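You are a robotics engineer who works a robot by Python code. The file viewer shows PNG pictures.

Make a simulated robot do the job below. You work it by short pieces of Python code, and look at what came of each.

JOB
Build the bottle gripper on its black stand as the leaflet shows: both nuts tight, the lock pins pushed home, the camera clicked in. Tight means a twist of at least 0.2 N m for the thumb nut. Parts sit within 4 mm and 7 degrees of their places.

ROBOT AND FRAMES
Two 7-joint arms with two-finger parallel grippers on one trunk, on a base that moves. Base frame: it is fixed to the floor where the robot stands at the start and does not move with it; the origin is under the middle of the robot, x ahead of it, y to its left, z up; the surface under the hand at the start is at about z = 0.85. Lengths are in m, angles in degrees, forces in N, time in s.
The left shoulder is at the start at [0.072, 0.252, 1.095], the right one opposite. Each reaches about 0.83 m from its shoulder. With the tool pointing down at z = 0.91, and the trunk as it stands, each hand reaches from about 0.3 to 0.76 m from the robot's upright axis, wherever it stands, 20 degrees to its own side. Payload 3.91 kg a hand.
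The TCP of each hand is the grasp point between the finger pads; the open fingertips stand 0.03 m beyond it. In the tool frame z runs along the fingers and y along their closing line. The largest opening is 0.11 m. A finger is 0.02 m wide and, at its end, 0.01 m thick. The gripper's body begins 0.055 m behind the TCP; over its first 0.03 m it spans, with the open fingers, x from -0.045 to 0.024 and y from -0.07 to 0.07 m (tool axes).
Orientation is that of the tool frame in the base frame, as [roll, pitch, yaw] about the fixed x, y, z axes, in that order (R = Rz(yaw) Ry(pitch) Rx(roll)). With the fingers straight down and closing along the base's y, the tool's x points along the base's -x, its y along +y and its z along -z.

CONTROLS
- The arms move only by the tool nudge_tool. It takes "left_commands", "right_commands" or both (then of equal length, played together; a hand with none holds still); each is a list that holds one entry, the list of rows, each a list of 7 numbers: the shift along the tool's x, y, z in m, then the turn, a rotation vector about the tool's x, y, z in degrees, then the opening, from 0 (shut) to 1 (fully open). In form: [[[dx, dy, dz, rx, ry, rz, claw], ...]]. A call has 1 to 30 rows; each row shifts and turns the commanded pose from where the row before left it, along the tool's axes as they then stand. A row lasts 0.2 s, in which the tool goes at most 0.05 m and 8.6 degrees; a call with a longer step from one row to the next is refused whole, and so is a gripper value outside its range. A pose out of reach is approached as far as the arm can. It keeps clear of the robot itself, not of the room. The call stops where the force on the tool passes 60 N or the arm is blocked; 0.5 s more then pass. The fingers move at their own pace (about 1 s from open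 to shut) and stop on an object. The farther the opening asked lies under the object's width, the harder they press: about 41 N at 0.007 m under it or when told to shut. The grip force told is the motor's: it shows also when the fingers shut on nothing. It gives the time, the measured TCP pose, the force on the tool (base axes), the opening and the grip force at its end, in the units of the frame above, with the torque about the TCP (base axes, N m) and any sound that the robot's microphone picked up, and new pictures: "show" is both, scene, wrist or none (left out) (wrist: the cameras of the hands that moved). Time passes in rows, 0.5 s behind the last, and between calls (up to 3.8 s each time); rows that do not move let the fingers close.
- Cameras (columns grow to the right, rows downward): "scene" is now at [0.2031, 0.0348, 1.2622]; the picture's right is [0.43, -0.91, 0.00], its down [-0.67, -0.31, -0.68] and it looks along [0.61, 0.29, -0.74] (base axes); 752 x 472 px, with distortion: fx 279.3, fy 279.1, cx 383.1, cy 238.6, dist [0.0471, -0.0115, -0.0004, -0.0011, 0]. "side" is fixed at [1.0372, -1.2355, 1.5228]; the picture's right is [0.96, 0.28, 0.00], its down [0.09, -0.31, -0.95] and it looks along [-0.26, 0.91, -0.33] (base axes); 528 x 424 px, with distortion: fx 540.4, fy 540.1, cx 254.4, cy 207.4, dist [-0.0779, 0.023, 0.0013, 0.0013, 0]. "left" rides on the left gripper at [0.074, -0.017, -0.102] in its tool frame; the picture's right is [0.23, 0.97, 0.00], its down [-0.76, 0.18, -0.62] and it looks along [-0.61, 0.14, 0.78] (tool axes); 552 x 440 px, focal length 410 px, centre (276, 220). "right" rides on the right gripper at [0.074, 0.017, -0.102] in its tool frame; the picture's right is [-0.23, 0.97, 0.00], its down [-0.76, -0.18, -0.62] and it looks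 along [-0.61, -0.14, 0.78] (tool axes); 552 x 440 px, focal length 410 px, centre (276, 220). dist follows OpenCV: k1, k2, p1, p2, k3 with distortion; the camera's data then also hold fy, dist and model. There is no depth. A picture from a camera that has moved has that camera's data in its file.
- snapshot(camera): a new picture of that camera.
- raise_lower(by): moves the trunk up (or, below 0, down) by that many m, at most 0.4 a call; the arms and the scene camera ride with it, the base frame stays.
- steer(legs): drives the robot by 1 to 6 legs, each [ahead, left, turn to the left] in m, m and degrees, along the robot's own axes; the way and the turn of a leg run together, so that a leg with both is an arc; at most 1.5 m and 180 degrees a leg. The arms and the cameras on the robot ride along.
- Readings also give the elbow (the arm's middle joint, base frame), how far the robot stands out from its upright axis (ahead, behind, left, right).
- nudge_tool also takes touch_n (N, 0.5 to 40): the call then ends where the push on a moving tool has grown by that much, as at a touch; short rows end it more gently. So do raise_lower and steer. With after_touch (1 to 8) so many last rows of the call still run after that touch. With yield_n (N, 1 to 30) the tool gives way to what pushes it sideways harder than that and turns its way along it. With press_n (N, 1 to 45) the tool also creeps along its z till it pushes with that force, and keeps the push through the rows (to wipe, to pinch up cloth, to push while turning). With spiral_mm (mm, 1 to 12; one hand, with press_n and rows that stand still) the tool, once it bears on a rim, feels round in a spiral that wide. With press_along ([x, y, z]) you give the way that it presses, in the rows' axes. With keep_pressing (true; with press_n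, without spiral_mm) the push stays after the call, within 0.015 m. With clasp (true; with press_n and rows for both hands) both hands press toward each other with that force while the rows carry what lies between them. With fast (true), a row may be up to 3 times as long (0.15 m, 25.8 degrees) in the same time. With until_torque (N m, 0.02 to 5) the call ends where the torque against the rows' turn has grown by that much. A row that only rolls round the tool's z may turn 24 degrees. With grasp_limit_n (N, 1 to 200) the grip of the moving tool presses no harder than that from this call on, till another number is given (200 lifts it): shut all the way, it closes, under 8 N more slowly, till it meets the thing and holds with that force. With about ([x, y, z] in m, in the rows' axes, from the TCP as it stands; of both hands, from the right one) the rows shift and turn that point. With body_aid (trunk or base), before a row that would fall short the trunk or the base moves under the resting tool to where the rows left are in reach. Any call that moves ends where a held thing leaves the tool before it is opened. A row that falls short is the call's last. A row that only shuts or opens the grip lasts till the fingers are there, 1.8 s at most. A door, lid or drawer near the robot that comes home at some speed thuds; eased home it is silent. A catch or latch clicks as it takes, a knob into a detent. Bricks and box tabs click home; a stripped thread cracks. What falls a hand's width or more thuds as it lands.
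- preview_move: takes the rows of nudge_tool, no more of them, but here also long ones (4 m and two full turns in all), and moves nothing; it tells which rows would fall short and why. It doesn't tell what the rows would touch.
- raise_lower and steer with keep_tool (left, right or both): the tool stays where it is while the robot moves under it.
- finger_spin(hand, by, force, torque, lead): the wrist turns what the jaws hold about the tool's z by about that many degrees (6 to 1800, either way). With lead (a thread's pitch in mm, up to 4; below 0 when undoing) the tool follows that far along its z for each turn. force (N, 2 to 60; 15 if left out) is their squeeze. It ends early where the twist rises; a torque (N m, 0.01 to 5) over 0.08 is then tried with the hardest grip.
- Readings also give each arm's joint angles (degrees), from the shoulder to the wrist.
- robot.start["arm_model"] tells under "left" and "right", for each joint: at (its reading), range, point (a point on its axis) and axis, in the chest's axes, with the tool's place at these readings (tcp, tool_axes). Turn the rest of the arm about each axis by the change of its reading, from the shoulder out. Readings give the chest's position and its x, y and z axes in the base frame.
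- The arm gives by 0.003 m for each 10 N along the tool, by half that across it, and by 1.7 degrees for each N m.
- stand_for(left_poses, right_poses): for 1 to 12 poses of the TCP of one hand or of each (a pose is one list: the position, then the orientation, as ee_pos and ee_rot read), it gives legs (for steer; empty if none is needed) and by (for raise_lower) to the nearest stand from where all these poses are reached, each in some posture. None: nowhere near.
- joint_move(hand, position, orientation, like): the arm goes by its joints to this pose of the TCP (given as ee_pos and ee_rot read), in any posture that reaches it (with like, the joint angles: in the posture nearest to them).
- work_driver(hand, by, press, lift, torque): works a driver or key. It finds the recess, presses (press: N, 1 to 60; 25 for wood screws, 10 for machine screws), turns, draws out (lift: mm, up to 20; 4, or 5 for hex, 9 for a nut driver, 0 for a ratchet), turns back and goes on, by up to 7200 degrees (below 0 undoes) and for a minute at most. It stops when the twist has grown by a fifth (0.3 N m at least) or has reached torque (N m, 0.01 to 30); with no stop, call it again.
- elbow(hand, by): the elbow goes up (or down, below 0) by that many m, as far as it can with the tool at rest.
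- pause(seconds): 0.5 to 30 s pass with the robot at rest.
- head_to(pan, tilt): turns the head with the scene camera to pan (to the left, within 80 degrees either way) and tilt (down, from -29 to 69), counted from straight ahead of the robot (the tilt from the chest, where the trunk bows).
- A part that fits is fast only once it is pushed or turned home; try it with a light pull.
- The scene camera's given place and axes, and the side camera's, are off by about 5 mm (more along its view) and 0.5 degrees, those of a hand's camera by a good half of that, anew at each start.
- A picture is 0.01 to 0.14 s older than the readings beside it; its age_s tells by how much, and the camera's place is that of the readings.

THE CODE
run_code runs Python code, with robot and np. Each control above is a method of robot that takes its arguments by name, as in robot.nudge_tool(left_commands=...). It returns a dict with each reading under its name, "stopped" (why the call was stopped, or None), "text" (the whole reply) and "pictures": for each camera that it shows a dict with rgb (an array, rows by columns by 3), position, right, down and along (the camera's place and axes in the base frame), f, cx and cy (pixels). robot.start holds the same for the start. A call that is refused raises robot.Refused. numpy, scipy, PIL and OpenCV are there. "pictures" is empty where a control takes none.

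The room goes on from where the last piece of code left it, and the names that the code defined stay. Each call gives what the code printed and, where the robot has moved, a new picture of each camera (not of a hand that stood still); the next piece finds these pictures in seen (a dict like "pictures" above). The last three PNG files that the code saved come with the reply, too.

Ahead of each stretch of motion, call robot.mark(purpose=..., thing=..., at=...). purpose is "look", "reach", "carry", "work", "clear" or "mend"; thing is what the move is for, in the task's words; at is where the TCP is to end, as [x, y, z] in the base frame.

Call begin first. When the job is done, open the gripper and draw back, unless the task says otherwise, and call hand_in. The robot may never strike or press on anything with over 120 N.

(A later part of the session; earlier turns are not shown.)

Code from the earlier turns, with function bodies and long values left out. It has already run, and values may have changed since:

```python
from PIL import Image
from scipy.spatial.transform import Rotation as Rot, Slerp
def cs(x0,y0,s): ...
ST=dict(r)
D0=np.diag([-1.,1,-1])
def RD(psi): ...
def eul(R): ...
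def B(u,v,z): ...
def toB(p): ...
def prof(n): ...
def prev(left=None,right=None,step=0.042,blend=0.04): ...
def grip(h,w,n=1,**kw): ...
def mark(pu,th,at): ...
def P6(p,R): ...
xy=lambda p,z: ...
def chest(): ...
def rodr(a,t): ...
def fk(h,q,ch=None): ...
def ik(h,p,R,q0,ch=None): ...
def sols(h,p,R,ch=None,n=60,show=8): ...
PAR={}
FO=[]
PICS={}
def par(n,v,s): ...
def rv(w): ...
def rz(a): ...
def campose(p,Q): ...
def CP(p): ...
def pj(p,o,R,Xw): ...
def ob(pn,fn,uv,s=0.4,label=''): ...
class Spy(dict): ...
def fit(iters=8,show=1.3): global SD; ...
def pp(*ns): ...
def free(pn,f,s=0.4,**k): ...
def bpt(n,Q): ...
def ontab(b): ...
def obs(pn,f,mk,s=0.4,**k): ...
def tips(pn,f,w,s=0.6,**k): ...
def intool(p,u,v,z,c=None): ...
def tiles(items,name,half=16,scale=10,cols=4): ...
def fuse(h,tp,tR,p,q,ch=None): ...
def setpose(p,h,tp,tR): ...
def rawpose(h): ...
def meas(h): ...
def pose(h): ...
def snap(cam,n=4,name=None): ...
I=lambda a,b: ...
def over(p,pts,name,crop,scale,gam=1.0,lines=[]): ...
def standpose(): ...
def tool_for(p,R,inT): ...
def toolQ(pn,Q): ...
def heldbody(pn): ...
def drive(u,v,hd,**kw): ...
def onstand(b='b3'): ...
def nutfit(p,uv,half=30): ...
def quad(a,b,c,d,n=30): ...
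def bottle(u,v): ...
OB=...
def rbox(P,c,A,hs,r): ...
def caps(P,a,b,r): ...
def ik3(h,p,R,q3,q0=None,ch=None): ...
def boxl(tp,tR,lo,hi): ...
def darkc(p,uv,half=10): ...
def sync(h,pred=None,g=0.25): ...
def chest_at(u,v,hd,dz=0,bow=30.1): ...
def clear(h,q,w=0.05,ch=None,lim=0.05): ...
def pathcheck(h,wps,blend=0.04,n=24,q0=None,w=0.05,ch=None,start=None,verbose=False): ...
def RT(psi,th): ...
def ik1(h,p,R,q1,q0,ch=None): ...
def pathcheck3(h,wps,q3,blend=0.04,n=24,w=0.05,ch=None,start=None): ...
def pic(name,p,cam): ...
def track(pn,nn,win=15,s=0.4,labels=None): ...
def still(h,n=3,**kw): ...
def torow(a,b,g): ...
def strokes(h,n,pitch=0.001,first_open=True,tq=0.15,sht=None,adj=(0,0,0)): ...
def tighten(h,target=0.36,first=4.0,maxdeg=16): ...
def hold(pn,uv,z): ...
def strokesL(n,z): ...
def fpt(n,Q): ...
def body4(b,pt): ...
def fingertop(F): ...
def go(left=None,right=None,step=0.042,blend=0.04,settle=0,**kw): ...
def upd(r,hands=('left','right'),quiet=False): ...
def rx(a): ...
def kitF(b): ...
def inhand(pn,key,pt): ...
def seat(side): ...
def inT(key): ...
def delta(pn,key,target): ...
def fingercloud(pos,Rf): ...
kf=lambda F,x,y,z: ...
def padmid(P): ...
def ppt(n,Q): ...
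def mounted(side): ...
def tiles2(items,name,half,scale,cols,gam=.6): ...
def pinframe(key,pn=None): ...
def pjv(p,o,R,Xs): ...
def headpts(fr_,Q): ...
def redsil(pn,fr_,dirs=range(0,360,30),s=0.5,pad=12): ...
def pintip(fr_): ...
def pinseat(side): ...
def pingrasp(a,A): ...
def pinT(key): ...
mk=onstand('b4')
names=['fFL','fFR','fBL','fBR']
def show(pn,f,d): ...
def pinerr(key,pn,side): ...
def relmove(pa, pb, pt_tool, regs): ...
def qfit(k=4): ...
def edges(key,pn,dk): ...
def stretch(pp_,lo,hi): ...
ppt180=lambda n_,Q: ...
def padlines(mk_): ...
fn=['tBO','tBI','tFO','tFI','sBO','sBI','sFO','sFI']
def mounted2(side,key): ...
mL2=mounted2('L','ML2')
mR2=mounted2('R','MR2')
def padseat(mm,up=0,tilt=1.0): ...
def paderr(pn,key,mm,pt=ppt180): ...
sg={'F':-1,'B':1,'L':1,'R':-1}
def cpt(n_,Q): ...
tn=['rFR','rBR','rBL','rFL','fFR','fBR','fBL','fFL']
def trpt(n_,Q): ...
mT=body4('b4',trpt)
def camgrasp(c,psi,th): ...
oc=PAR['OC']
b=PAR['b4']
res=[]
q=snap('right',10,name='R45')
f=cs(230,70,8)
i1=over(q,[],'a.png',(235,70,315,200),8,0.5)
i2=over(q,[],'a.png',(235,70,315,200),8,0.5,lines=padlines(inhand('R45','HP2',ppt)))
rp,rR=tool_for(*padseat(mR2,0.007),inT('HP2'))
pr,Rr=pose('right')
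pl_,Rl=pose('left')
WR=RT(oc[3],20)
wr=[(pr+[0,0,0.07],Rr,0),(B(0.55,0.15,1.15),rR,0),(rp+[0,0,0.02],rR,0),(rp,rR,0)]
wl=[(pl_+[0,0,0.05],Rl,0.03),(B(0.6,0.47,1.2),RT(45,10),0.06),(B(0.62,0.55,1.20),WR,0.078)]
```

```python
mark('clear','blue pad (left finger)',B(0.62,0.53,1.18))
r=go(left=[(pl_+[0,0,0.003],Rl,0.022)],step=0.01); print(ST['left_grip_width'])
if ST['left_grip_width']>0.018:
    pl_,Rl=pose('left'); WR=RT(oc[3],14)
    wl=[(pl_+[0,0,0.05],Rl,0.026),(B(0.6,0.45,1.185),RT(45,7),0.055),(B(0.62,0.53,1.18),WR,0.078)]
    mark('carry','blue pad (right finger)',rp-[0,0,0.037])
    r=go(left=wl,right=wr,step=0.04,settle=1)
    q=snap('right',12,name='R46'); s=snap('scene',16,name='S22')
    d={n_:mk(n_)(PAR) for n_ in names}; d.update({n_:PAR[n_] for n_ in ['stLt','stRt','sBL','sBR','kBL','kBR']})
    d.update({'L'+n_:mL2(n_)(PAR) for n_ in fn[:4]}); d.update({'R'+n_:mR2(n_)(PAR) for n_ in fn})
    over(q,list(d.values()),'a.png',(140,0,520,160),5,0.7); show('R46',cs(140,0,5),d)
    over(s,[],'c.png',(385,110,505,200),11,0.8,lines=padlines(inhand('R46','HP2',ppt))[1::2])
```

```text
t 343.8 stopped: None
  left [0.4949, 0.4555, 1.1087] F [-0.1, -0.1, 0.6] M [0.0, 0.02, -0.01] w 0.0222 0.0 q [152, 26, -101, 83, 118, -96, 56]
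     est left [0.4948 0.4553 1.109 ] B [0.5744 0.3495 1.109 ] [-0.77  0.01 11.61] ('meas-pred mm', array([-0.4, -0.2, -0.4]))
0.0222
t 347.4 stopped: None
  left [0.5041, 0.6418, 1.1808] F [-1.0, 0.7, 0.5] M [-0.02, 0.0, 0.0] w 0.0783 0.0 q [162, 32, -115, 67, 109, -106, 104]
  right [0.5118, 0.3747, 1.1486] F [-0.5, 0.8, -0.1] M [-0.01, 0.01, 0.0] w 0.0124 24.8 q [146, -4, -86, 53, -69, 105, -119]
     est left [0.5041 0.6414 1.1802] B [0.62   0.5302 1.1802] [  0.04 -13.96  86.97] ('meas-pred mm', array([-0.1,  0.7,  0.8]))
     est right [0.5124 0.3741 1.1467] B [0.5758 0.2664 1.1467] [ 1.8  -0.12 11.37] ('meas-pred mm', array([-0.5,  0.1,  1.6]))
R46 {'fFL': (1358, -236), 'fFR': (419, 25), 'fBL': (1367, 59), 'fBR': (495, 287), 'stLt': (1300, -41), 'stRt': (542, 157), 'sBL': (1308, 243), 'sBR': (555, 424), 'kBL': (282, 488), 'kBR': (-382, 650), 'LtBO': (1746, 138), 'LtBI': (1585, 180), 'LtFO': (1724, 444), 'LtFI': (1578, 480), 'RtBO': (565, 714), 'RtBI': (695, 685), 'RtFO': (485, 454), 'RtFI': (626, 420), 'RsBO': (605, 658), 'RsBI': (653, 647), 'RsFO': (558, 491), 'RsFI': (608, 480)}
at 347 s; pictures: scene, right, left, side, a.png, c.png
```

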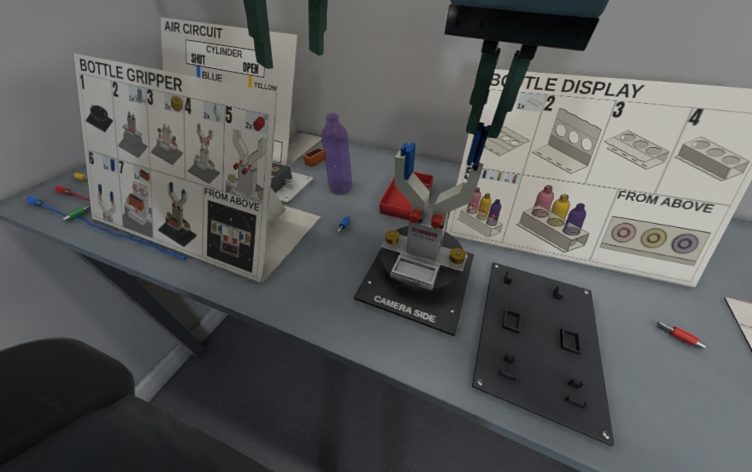

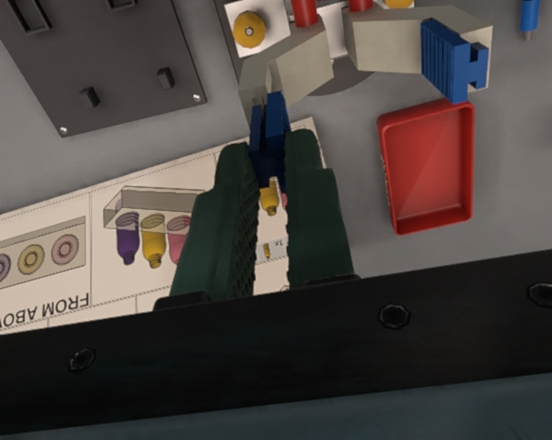

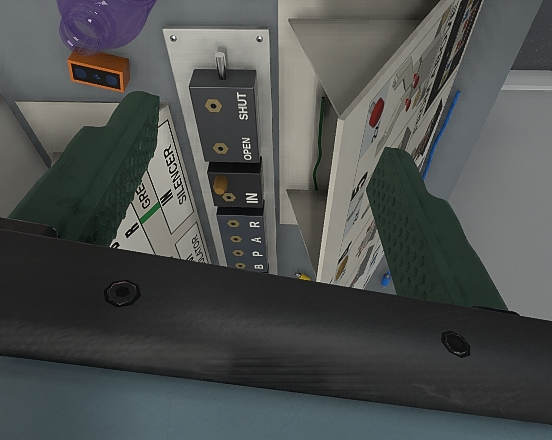

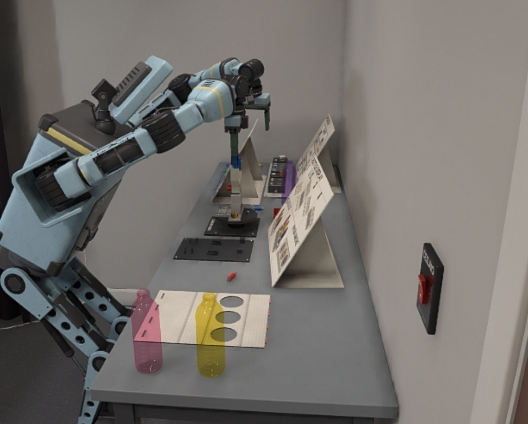

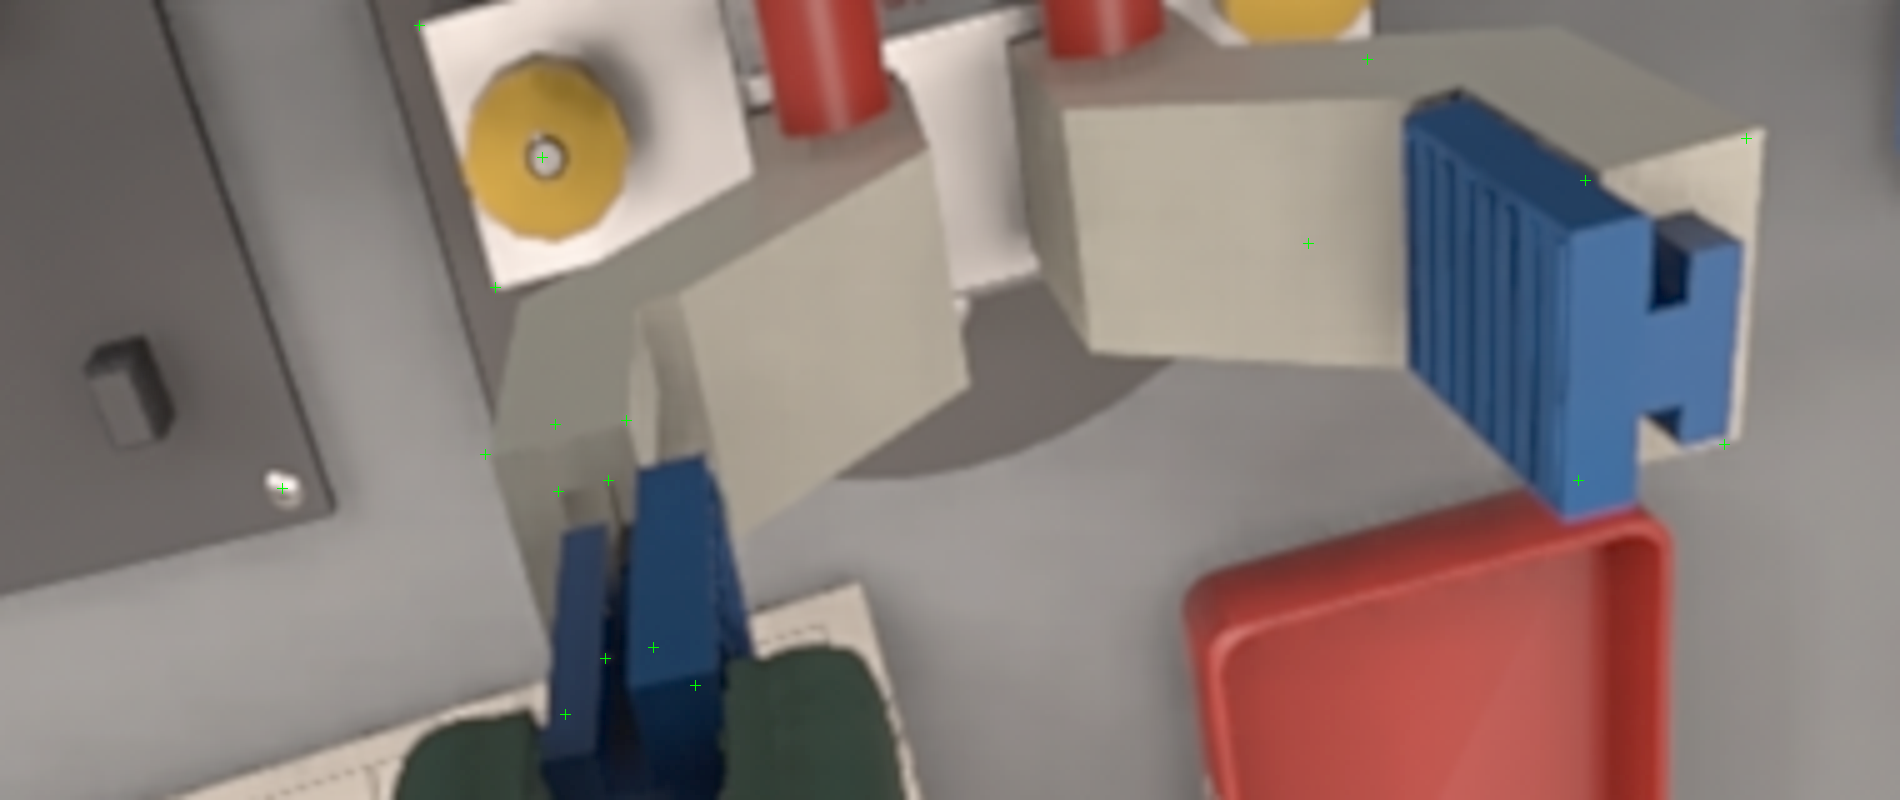

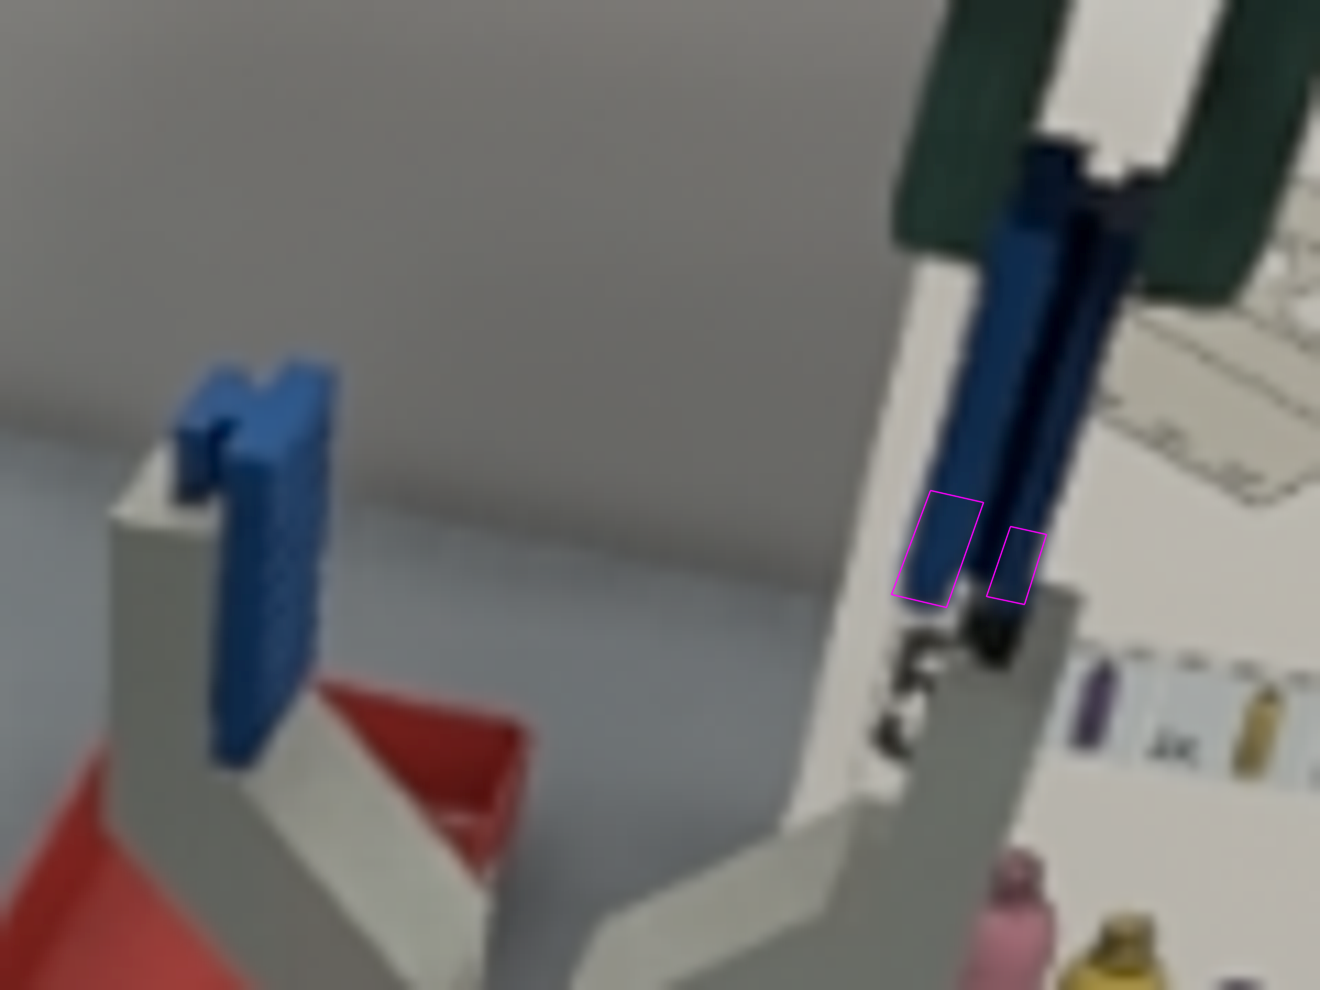

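```python
g_=q['rgb'][80:105,240:268].astype(float).mean(2); print(np.percentile(g_,[2,25,50,75,98]))
lo,hi=np.percentile(g_,[2,98]); i1=over(stretch(PICS['R46'],lo-15,hi+10),[],'a.png',(230,70,290,130),14,1); i2=over(PICS['R46'],[],'a.png',(230,70,290,130),14,.7,lines=padlines(inhand('R46','HP2',ppt))[1::2]); Image.fromarray(np.hstack([i1,i2])).save('a.png')
```

```text
[ 50.      79.3333  88.6667  98.3333 122.6667]
at 347 s; pictures: a.png
```

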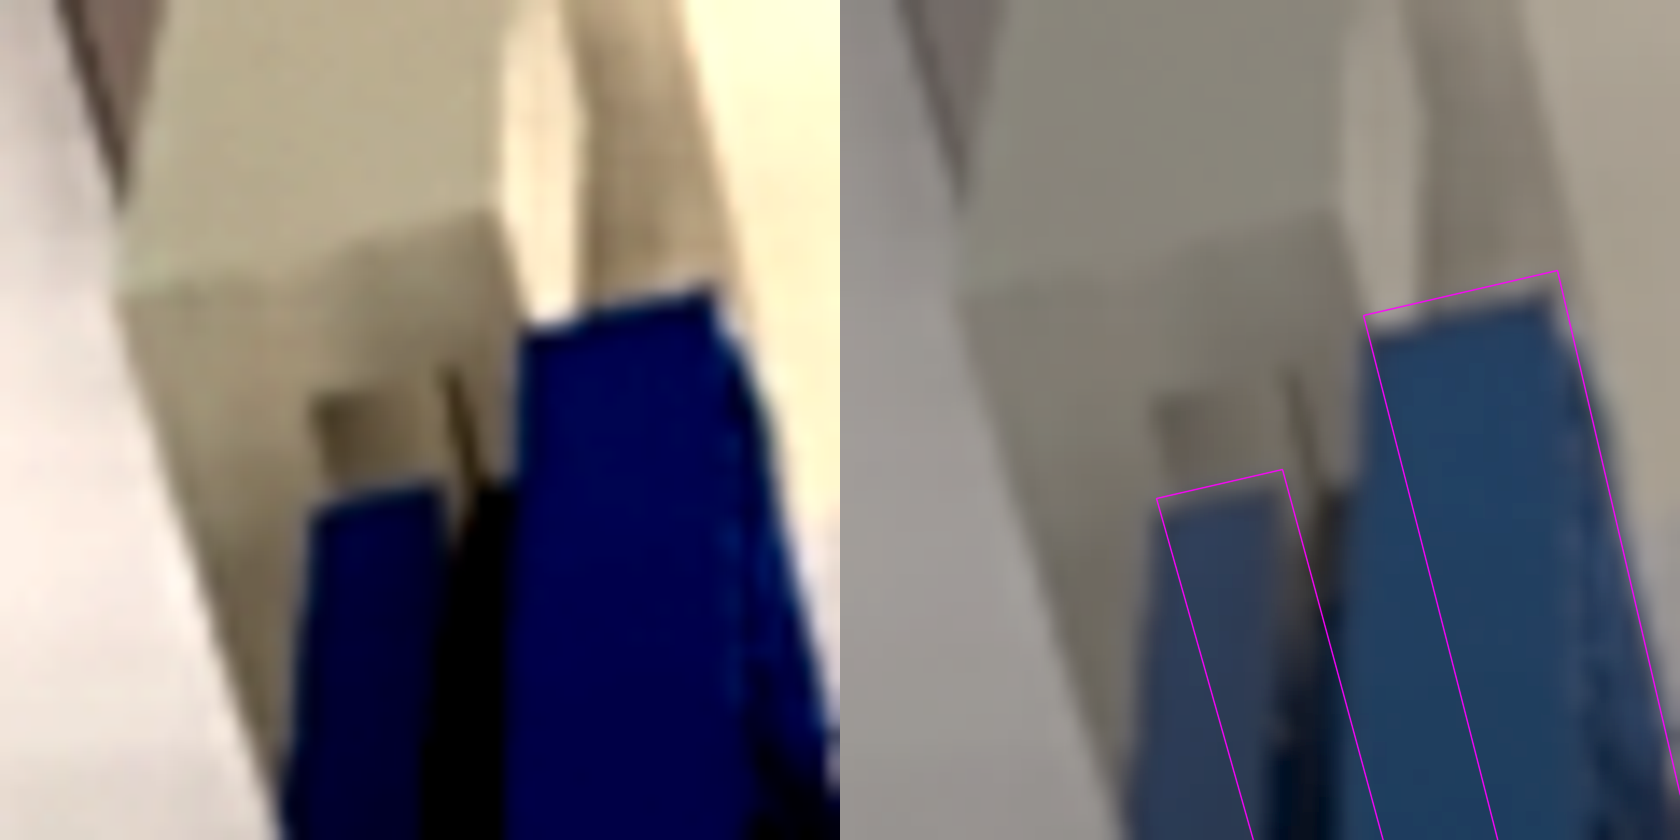

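```python
f=cs(230,70,14); FO[:]=[o for o in FO if not(o[0]=='R45' and o[4].endswith('b'))]
obs('R46',f,inhand('R46','HP2',ppt),0.35,rFOb=(314,513),rFIb=(440,482),pFOb=(526,333),pFIb=(716,287))
obs('R46',f,mR2,0.35,tFO=(112,298),tFI=(495,205),sFO=(306,398),sFI=(449,364))
f=cs(140,0,5); free('R46',f,0.4,stRt=(546,159),kBL=(284,489)); obs('R46',f,mk,0.5,fFR=(421,27),fBR=(499,290)); free('R46',I,0.7,kBR=(64,130.5))
qfit(5); e,c=paderr('R46','HP2',mR2,ppt); pp('HP2','MR2')
ax_=mR2.frame(PAR)[1][:,2]; pr,Rr=pose('right')
r=go(right=[(pr+e+ax_*0.0025,Rr,0)],step=0.005,touch_n=5)
q=snap('right',16,name='R47'); track('R46','R47',labels=['stRt','kBL','fFR','fBR','kBR','tFO']); qfit(); e,c=paderr('R47','HP2',mR2,ppt)
i1=over(stretch(q,lo-15,hi+10),[],'a.png',(230,70,290,130),14,1); i2=over(stretch(q,lo-15,hi+10),[mR2(k)(PAR) for k in fn],'a.png',(230,70,290,130),14,1); Image.fromarray(np.hstack([i1,i2])).save('a.png')
```

```text
rms 0.73  , ('L10', 'bBL', [0.9, 1.0])]

rail bottom - slot (u,v,z) mm [0.01 0.03 8.46]
  HP2 [-0.0001 -0.0049  0.023   0.0068 -0.0038 -0.0028] +- [0.0003 0.0001 0.0006 0.0024 0.0042 0.0035]
  MR2 [ 0.0001 -0.0002 -0.      0.0253  0.0033 -0.0019] +- [0.0003 0.0003 0.0002 0.004  0.0036 0.0035]
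t 348.2 stopped: None
  right [0.5125, 0.3749, 1.1397] F [-0.4, -0.8, 0.5] M [0.04, 0.0, -0.02] w 0.0124 23.8 q [146, -4, -86, 54, -70, 104, -118]
     est right [0.5126 0.3739 1.1405] B [0.5759 0.2662 1.1405] [ 1.84 -0.15 11.35] ('meas-pred mm', array([ 0.5, -0.3, -1. ]))
rms 0.73  , ('L10', 'bBL', [0.8, 1.0])]

rail bottom - slot (u,v,z) mm [ 0.92 -0.46  0.42]
at 348 s; pictures: scene, right, side, a.png
```

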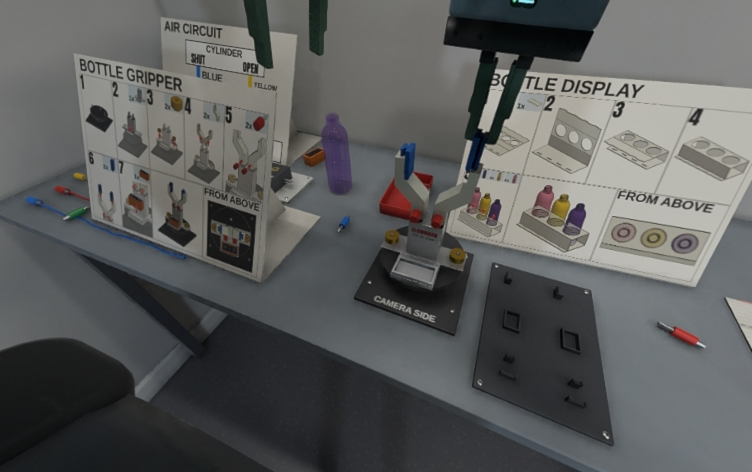

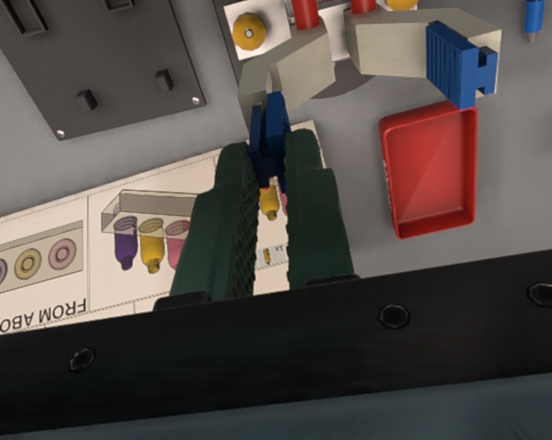

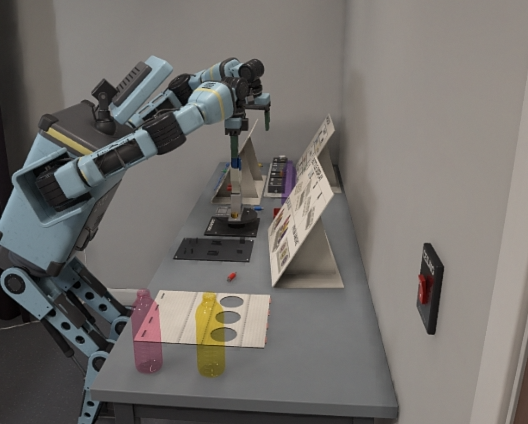

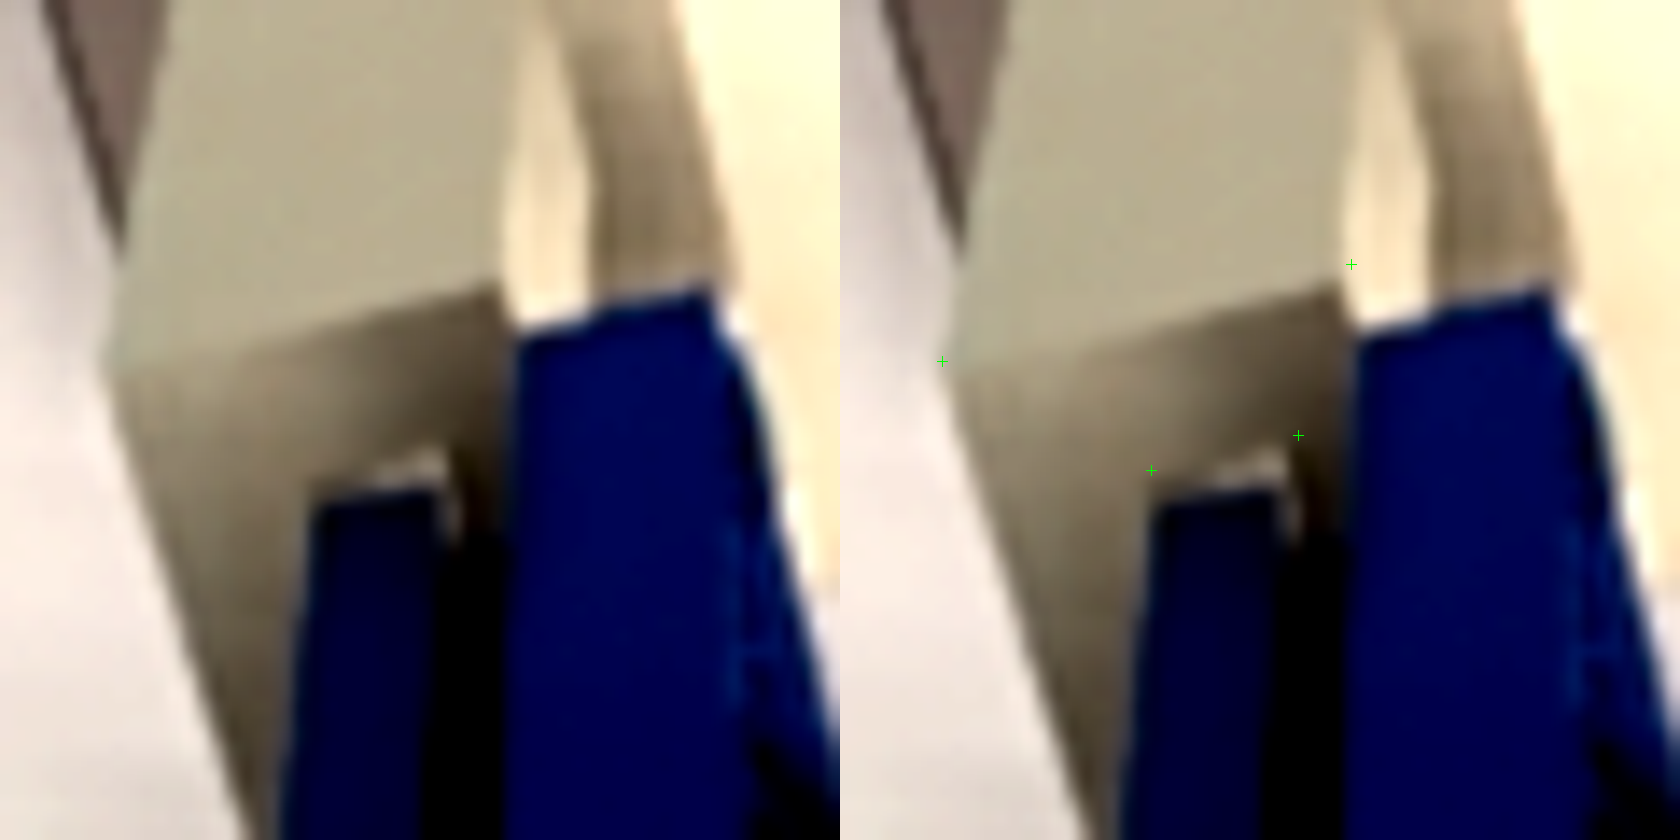

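```python
FO[:]=[o for o in FO if not(o[0]=='R47' and o[4]=='tFO')]
obs('R47',cs(230,70,14),mR2,0.35,tFO=(98,374),tFI=(503,276),sFI=(449,446)); qfit(); e,c=paderr('R47','HP2',mR2,ppt)
pr,Rr=pose('right'); m0=meas('right')[0]; c1=pr+e*[1,1,0]-[0,0,0.0002]; c2=c1-ax_*0.0335
mark('work','blue pad (right finger)',c2)
r=go(right=[(c1,Rr,0),(c2,Rr,0)],step=0.003,blend=0.0003,touch_n=7)
print((toB(meas('right')[0]-m0)*1000).round(1))
q=snap('right',6,name='R48'); over(q,[],'a.png',(200,0,552,200),4,0.7)
```

```text
rms 0.73  ), ('L10', 'bBL', [0.9, 1.0])]

rail bottom - slot (u,v,z) mm [ 0.64 -0.19  0.31]
t 351.3 stopped: None
  right [0.5105, 0.376, 1.1104] F [-0.3, -0.8, 3.5] M [-0.03, 0.03, 0.02] w 0.0124 23.8 q [143, -2, -87, 59, -71, 101, -116]
     est right [0.5116 0.3748 1.1071] B [0.5751 0.2673 1.1071] [ 1.87 -0.15 11.35] ('meas-pred mm', array([-0.3,  0.1,  2.6]))
[ -1.3   1.5 -30.3]
at 351 s; pictures: scene, right, side, a.png
```

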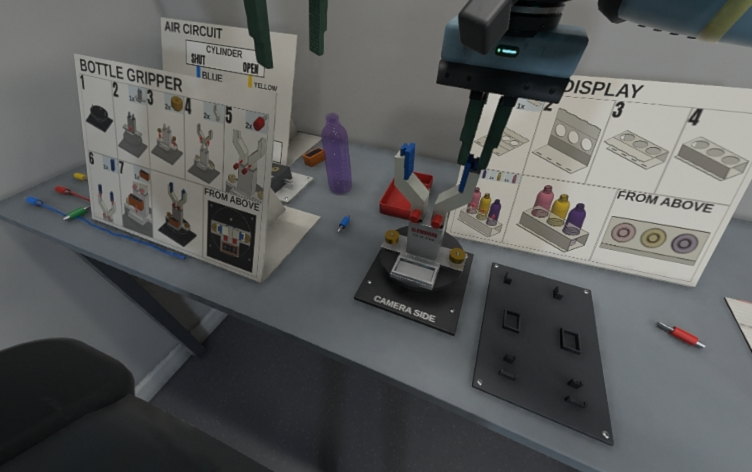

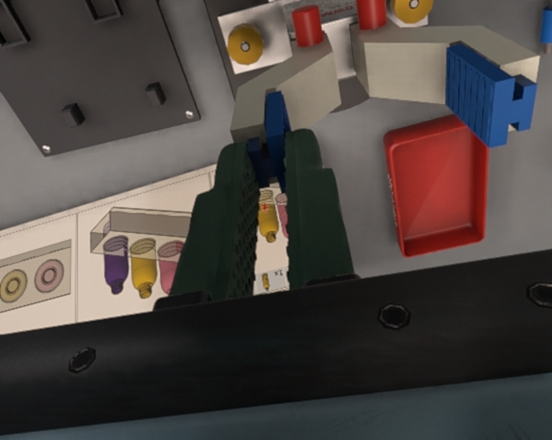

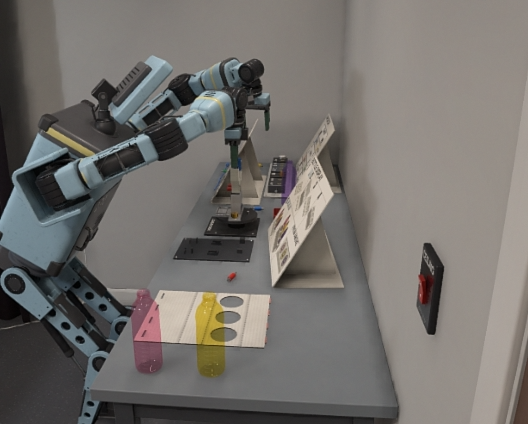

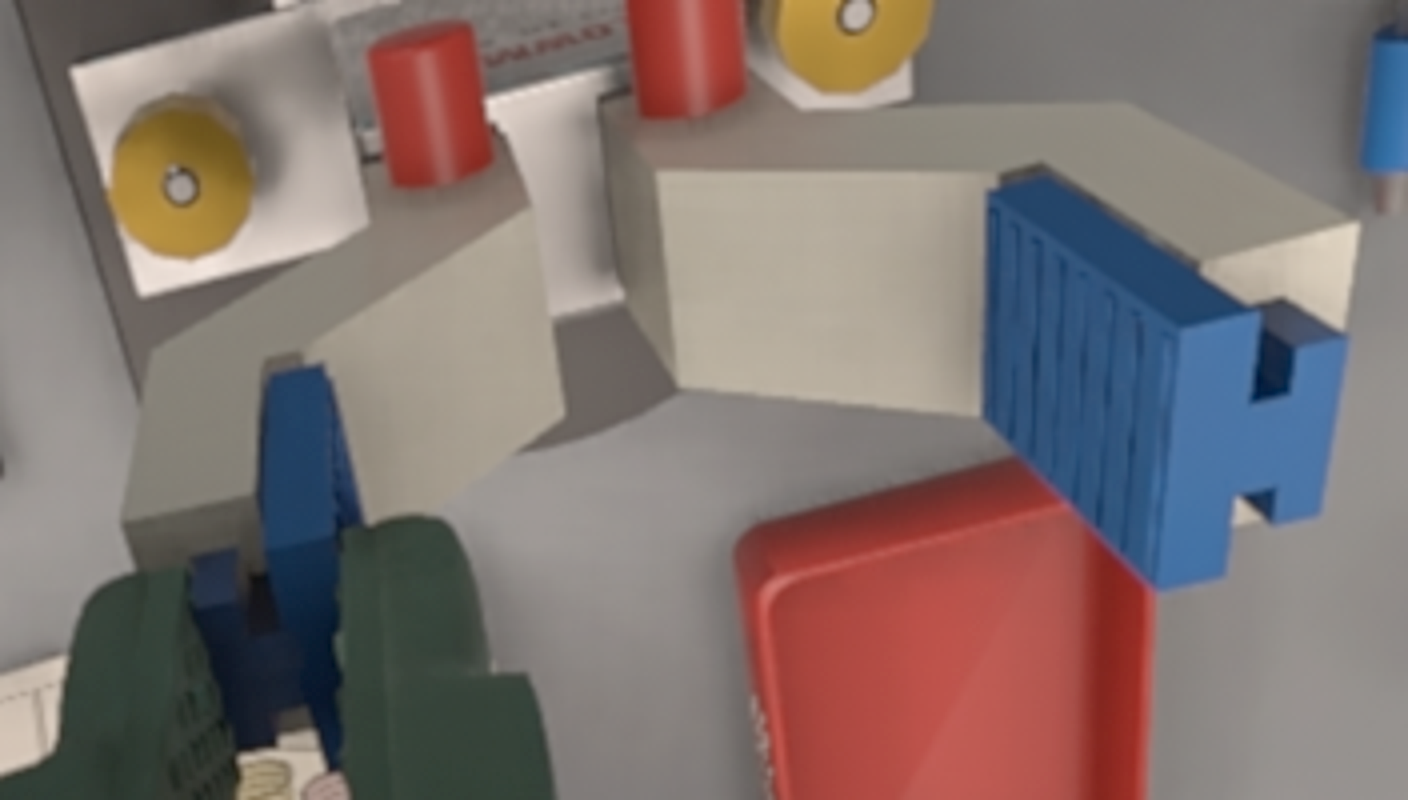

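```python
pr,Rr=pose('right'); rest=B(0.42,0.0,1.10)
mark('clear','blue pad (right finger)',rest)
r=go(right=[(pr+[0,0,0.0015],Rr,0.022)],step=0.01)
if ST['right_grip_width']>0.018:
    pr,Rr=pose('right'); wr=[(pr+[0,0,0.045],Rr,0.026),(B(0.50,0.17,1.15),RD(11.3),0.03),(rest,RD(11.3),0.03)]
    prev(right=wr); r=go(right=wr,step=0.042,blend=0.025)
    mark('reach','camera',camgrasp(oc[:3],oc[3],20)[0])
    r=upd(robot.raise_lower(by=0.15)); print(toB(r['chest position']),r['chest axes'],r['stands out'],r['trunk travel left (down, up)'])
    sync('left'); sync('right')
```

```text
t 351.9 stopped: None
  right [0.5114, 0.375, 1.1084] F [0.4, 1.0, -0.4] M [0.02, -0.02, 0.0] w 0.0227 0.0 q [143, -2, -87, 60, -71, 101, -116]
     est right [0.5116 0.3748 1.1085] B [0.5751 0.2672 1.1085] [ 1.93 -0.16 11.33] ('meas-pred mm', array([ 0.1, -0.2, -0.3]))
preview 11 every row is in reach
t 354.6 stopped: None
  right [0.4111, 0.0829, 1.1017] F [0.2, -1.0, 0.3] M [-0.02, -0.04, 0.02] w 0.0303 0.0 q [146, 51, -81, 122, -60, 105, -104]
     est right [0.4116 0.0823 1.1002] B [0.4198 0.     1.1002] [-0.03  0.01 11.31] ('meas-pred mm', array([-0.9,  0. ,  1. ]))
t 356.9 stopped: None
  left [0.5068, 0.6422, 1.326] F [0.6, 0.7, 0.5] M [0.0, 0.02, -0.02] w 0.0783 0.0 q [124, 22, -89, 42, 83, -115, 92]
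  right [0.4141, 0.0834, 1.249] F [0.9, -0.1, 1.0] M [-0.01, 0.0, 0.0] w 0.0303 0.1 q [107, 44, -66, 110, -73, 115, -109]
[0.0329 0.2165 1.2562] [[0.968, 0.1947, -0.1583], [-0.1972, 0.9804, 0.0], [0.1551, 0.0312, 0.9874]] [0.64, 0.28, 0.411, 0.54] [-0.506, 0.008]
     est left [0.5068 0.6427 1.3268] B [0.6229 0.5309 1.3268] [  0.69 -14.    86.84] 
     est right [0.4144 0.0831 1.2488] B [0.4226 0.0003 1.2488] [-0.24  0.21 11.39]
at 357 s; pictures: scene, right, left, side
```

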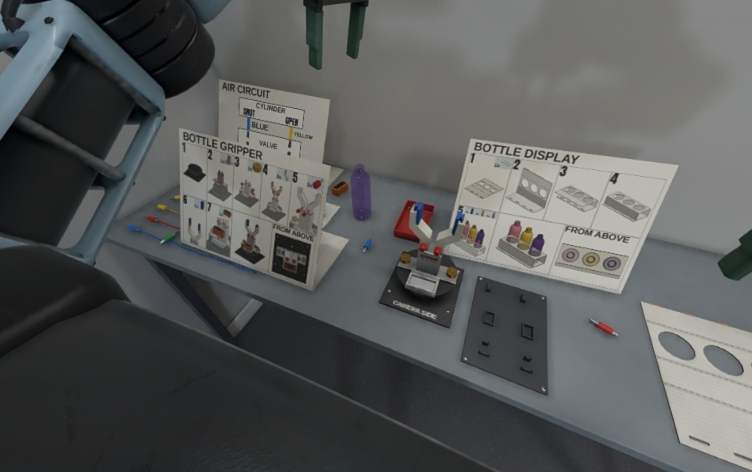

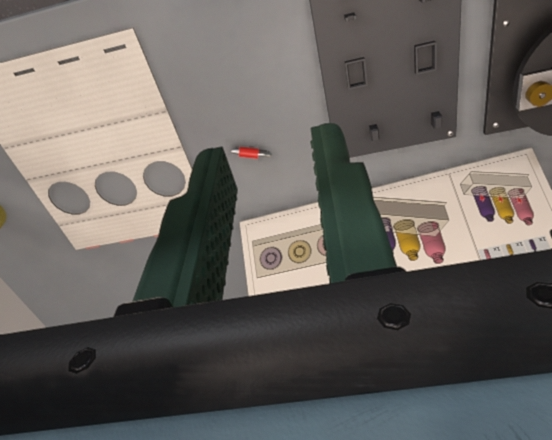

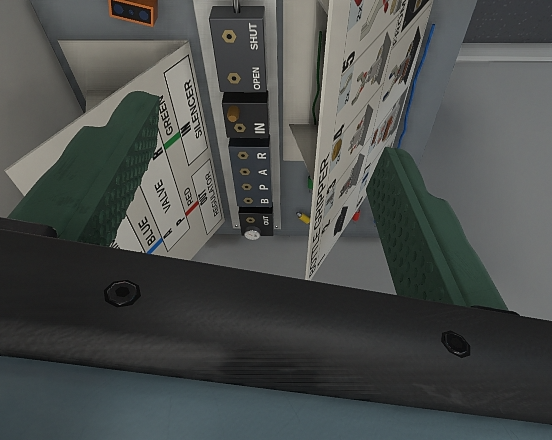

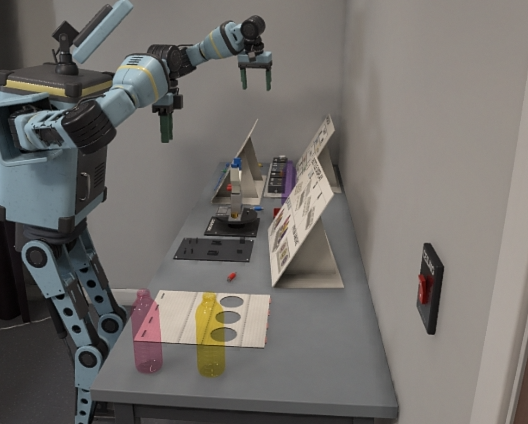

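```python
sd=snap('side',6); sd['cam']='side'; c=CP(sd)
L_=[]
for u_ in (0.141,0.191,0.241):
    for v_ in (0.118,0.318): L_.append([B(u_,v_,z_) for z_ in np.linspace(0.4,1.3,10)])
L_+= [[B(0.0,v_,z_),B(0.25,v_,z_)] for v_ in(0.118,0.318) for z_ in (0.85,)]
over(sd,[],'a.png',(0,0,260,424),3,0.8,lines=L_)
def chest2(u,v,hd):
    A=rz(hd); return B(u,v,0)+A@[-.008,-.001,1.2562],A@Rot.from_euler('y',9.1,degrees=True).as_matrix()
gp,gR=camgrasp(oc[:3],oc[3],20)
for st_ in [(0.18,0.35,11.3),(0.2,0.35,11.3),(0.22,0.35,11.3),(0.25,0.35,11.3),(0.18,0.35,0),(0.2,0.35,0),(0.2,0.25,0),(0.15,0.3,-10),(0.18,0.25,-10),(0.18,0.35,-10),(0.15,0.35,-20)]:
    ch=chest2(*st_); print(st_)
    for q3 in (-85,-100,-120,-140):
        q=ik3('left',gp,gR,q3,[100,30,q3,60,80,-80,110],ch)
        if q is not None: print('    ',q.round().astype(int).tolist(),[x for x in clear('left',q,0.078,ch,0.1) if x[0]=='grip_leaf'])
```

```text
(0.18, 0.35, 11.3)
(0.2, 0.35, 11.3)
     [81, 18, -85, 34, 60, -77, 97] [('grip_leaf', 'fore', -0.027)]
     [85, 18, -100, 34, 73, -73, 99] [('grip_leaf', 'fore', -0.014)]
     [91, 16, -120, 34, 91, -67, 100] [('grip_leaf', 'fore', 0.004)]
     [95, 12, -140, 34, 111, -62, 99] [('grip_leaf', 'fore', 0.019)]
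(0.22, 0.35, 11.3)
     [80, 24, -85, 47, 59, -80, 104] [('grip_leaf', 'fore', -0.028)]
     [86, 24, -100, 47, 71, -75, 106] [('grip_leaf', 'fore', -0.008)]
     [93, 22, -120, 48, 87, -67, 108] [('grip_leaf', 'fore', 0.018)]
     [99, 17, -140, 47, 106, -59, 107] [('grip_leaf', 'fore', 0.04)]
(0.25, 0.35, 11.3)
     [79, 31, -85, 61, 58, -83, 110] [('grip_leaf', 'fore', -0.026)]
     [86, 31, -100, 61, 68, -77, 113] [('grip_leaf', 'fore', -0.001)]
     [95, 28, -120, 61, 83, -68, 116] [('grip_leaf', 'fore', 0.032)]
     [103, 22, -140, 61, 99, -58, 115] [('grip_leaf', 'fore', 0.061)]
(0.18, 0.35, 0)
     [79, 38, -85, 52, 62, -79, 106] [('grip_leaf', 'fore', -0.021)]
     [86, 38, -100, 52, 72, -74, 108] [('grip_leaf', 'fore', -0.001)]
     [94, 35, -120, 52, 87, -67, 110] [('grip_leaf', 'fore', 0.023)]
     [101, 30, -140, 52, 103, -59, 109] [('grip_leaf', 'fore', 0.046)]
(0.2, 0.35, 0)
     [78, 42, -85, 61, 61, -81, 110] [('grip_leaf', 'fore', -0.019)]
     [86, 42, -100, 61, 71, -75, 113] [('grip_leaf', 'fore', 0.004)]
     [95, 39, -120, 61, 83, -67, 115] [('grip_leaf', 'fore', 0.032)]
     [103, 34, -140, 61, 98, -58, 115] [('grip_leaf', 'fore', 0.059)]
(0.2, 0.25, 0)
     [78, 49, -85, 55, 64, -75, 99] [('grip_leaf', 'fore', -0.017)]
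     [85, 49, -100, 55, 73, -70, 101] [('grip_leaf', 'fore', 0.001)]
     [94, 47, -120, 55, 85, -63, 102] [('grip_leaf', 'fore', 0.024)]
     [102, 42, -140, 55, 100, -55, 102] [('grip_leaf', 'fore', 0.046)]
(0.15, 0.3, -10)
     [77, 55, -85, 54, 67, -75, 102] [('grip_leaf', 'fore', -0.012)]
     [84, 54, -100, 54, 75, -70, 104] [('grip_leaf', 'fore', 0.004)]
     [94, 52, -120, 54, 87, -64, 105] [('grip_leaf', 'fore', 0.026)]
     [102, 48, -140, 54, 100, -57, 105] [('grip_leaf', 'fore', 0.046)]
(0.18, 0.25, -10)
     [74, 64, -85, 62, 67, -73, 102] [('grip_leaf', 'fore', -0.005)]
     [83, 63, -100, 62, 74, -69, 104] [('grip_leaf', 'fore', 0.011)]
     [95, 62, -120, 62, 83, -63, 105] [('grip_leaf', 'fore', 0.031)]
     [105, 57, -140, 62, 94, -56, 105] [('grip_leaf', 'fore', 0.052)]
(0.18, 0.35, -10)
     [76, 57, -85, 68, 64, -79, 114] [('grip_leaf', 'fore', -0.006)]
     [85, 56, -100, 68, 71, -74, 116] [('grip_leaf', 'fore', 0.015)]
     [96, 54, -120, 68, 81, -67, 118] [('grip_leaf', 'fore', 0.04)]
     [106, 49, -140, 68, 92, -59, 119] [('grip_leaf', 'fore', 0.066)]
(0.15, 0.35, -20)
     [72, 69, -85, 71, 68, -75, 115] [('grip_leaf', 'fore', 0.008)]
     [83, 69, -100, 71, 73, -72, 116] [('grip_leaf', 'fore', 0.023)]
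     [96, 67, -120, 71, 80, -66, 117] [('grip_leaf', 'fore', 0.042)]
     [107, 63, -140, 71, 89, -59, 118] [('grip_leaf', 'fore', 0.063)]
at 357 s; pictures: a.png
```

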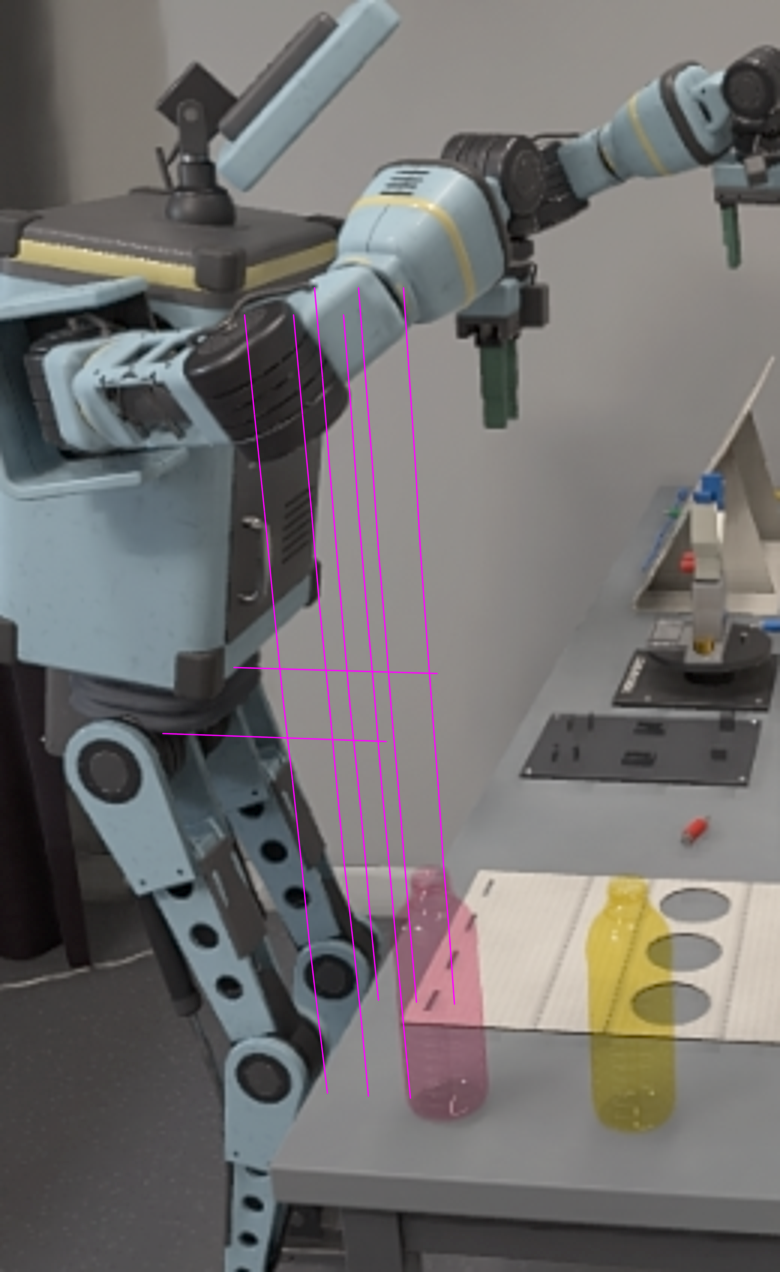

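```python
st_=(0.275,0.36,10); ch=chest2(*st_)
for dz in (0,0.06,0.1,0.14):
    for q3 in (-85,-100,-120,-135):
        q=ik3('left',gp+[0,0,dz],gR,q3,[100,30,q3,60,80,-80,110],ch)
        if q is not None: print(dz,q.round().astype(int).tolist(),clear('left',q,0.078,ch,0.07))
for h in('left','right'):
    for s_ in np.linspace(0,1,5): print(h,clear(h,np.array(ST[h+'_joint angles']),0.078,chest2(0.041+s_*(st_[0]-0.041),0.218+s_*(st_[1]-0.218),11.6+s_*(st_[2]-11.6)),0.09))
```

```text
0 [77, 37, -85, 72, 57, -86, 116] [('grip_leaf', 'fore', -0.023), ('air_leaf', 'box', 0.037), ('purple', 'cam', 0.028)]
0 [86, 36, -100, 72, 66, -79, 120] [('grip_leaf', 'fore', 0.007), ('air_leaf', 'box', 0.037), ('purple', 'cam', 0.028)]
0 [97, 33, -120, 72, 79, -69, 123] [('grip_leaf', 'fore', 0.045), ('air_leaf', 'box', 0.037), ('purple', 'cam', 0.028)]
0 [104, 28, -135, 72, 89, -61, 124] [('air_leaf', 'box', 0.037), ('purple', 'cam', 0.028)]
0.06 [83, 39, -85, 78, 61, -91, 117] [('grip_leaf', 'fore', 0.011), ('air_leaf', 'box', 0.046), ('purple', 'cam', 0.038)]
0.06 [92, 39, -100, 78, 70, -84, 120] [('grip_leaf', 'fore', 0.041), ('air_leaf', 'box', 0.046), ('purple', 'cam', 0.038)]
0.06 [104, 36, -120, 78, 82, -74, 123] [('air_leaf', 'box', 0.046), ('purple', 'cam', 0.038)]
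0.06 [112, 31, -135, 78, 92, -65, 123] [('air_leaf', 'box', 0.046), ('purple', 'cam', 0.038)]
0.1 [87, 40, -85, 80, 64, -95, 117] [('grip_leaf', 'upper', 0.031), ('air_leaf', 'box', 0.057), ('purple', 'cam', 0.049)]
0.1 [97, 40, -100, 80, 72, -88, 120] [('grip_leaf', 'upper', 0.064), ('air_leaf', 'box', 0.057), ('purple', 'cam', 0.049)]
0.1 [109, 37, -120, 80, 84, -77, 122] [('air_leaf', 'box', 0.057), ('purple', 'cam', 0.049)]
0.1 [116, 32, -135, 80, 94, -68, 122] [('air_leaf', 'box', 0.057), ('purple', 'cam', 0.049)]
0.14 [92, 41, -85, 82, 67, -98, 116] [('grip_leaf', 'upper', 0.05)]
0.14 [101, 41, -100, 82, 75, -91, 119] []
0.14 [113, 37, -120, 82, 87, -80, 120] []
0.14 [121, 32, -135, 82, 97, -71, 120] []
left []
left []
left []
left []
left [('wall', 'body', 0.054)]
right []
right []
right []
right []
right []
at 357 s; pictures: none, as the robot has not moved
```

```python
mark('reach','camera',gp)
r=drive(0.275,0.36,11.3)
q0=np.array(ST['left_joint angles']); print(clear('left',q0,0.078,None,0.1))
wl=[(gp+[0,0,0.13],gR,0.078)]; prev(left=wl); pathcheck3('left',wl,-85,w=0.078); pathcheck3('left',wl,-70,w=0.078)
```

```text
t 359.3 stopped: None
  left [0.7188, 0.8253, 1.3286] F [0.2, 0.6, 1.0] M [-0.06, 0.01, 0.02] w 0.0783 0.1 q [124, 22, -89, 43, 83, -115, 92]
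  right [0.6185, 0.2686, 1.251] F [0.2, -0.2, -0.3] M [-0.02, -0.01, 0.0] w 0.0303 0.1 q [107, 45, -66, 110, -73, 115, -109]
base [0.2816 0.3569 0.    ] 10.8 chest [0.2732 0.361  1.257 ] [[0.9704, 0.183, -0.1573], [-0.1854, 0.9827, -0.0005], [0.1545, 0.0296, 0.9875]]
     est left [0.7189 0.8258 1.3291] B [0.8668 0.6689 1.3291] [  0.57 -14.04  86.17] 
     est right [0.6192 0.2674 1.251 ] B [0.6596 0.1409 1.251 ] [-0.22  0.   10.66] 
[('wall', 'body', 0.052)]
preview 10 every row is in reach
no ik [0.8668 0.6689 1.3291]
no ik [0.8652 0.6695 1.3158]
no ik [0.8637 0.67   1.3026]
clearance -85 {'grip_leaf': ('upper', 0.044, [0.831, 0.681, 1.025])} end q [ 90.  40. -85.  82.  66. -98. 117.]
no ik [0.8668 0.6689 1.3291]
no ik [0.8652 0.6695 1.3158]
no ik [0.8637 0.67   1.3026]
no ik [0.8621 0.6705 1.2894]
no ik [0.8605 0.6711 1.2762]
no ik [0.859  0.6716 1.263 ]
no ik [0.8574 0.6722 1.2498]
no ik [0.8558 0.6727 1.2366]
no ik [0.8543 0.6732 1.2233]
no ik [0.8527 0.6738 1.2101]
no ik [0.8511 0.6743 1.1969]
no ik [0.8496 0.6748 1.1837]
clearance -70 {'grip_leaf': ('upper', 0.01, [0.831, 0.681, 1.025])} end q [  81.   39.  -70.   82.   57. -105.  113.]
at 359 s; pictures: scene, right, left, side
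```

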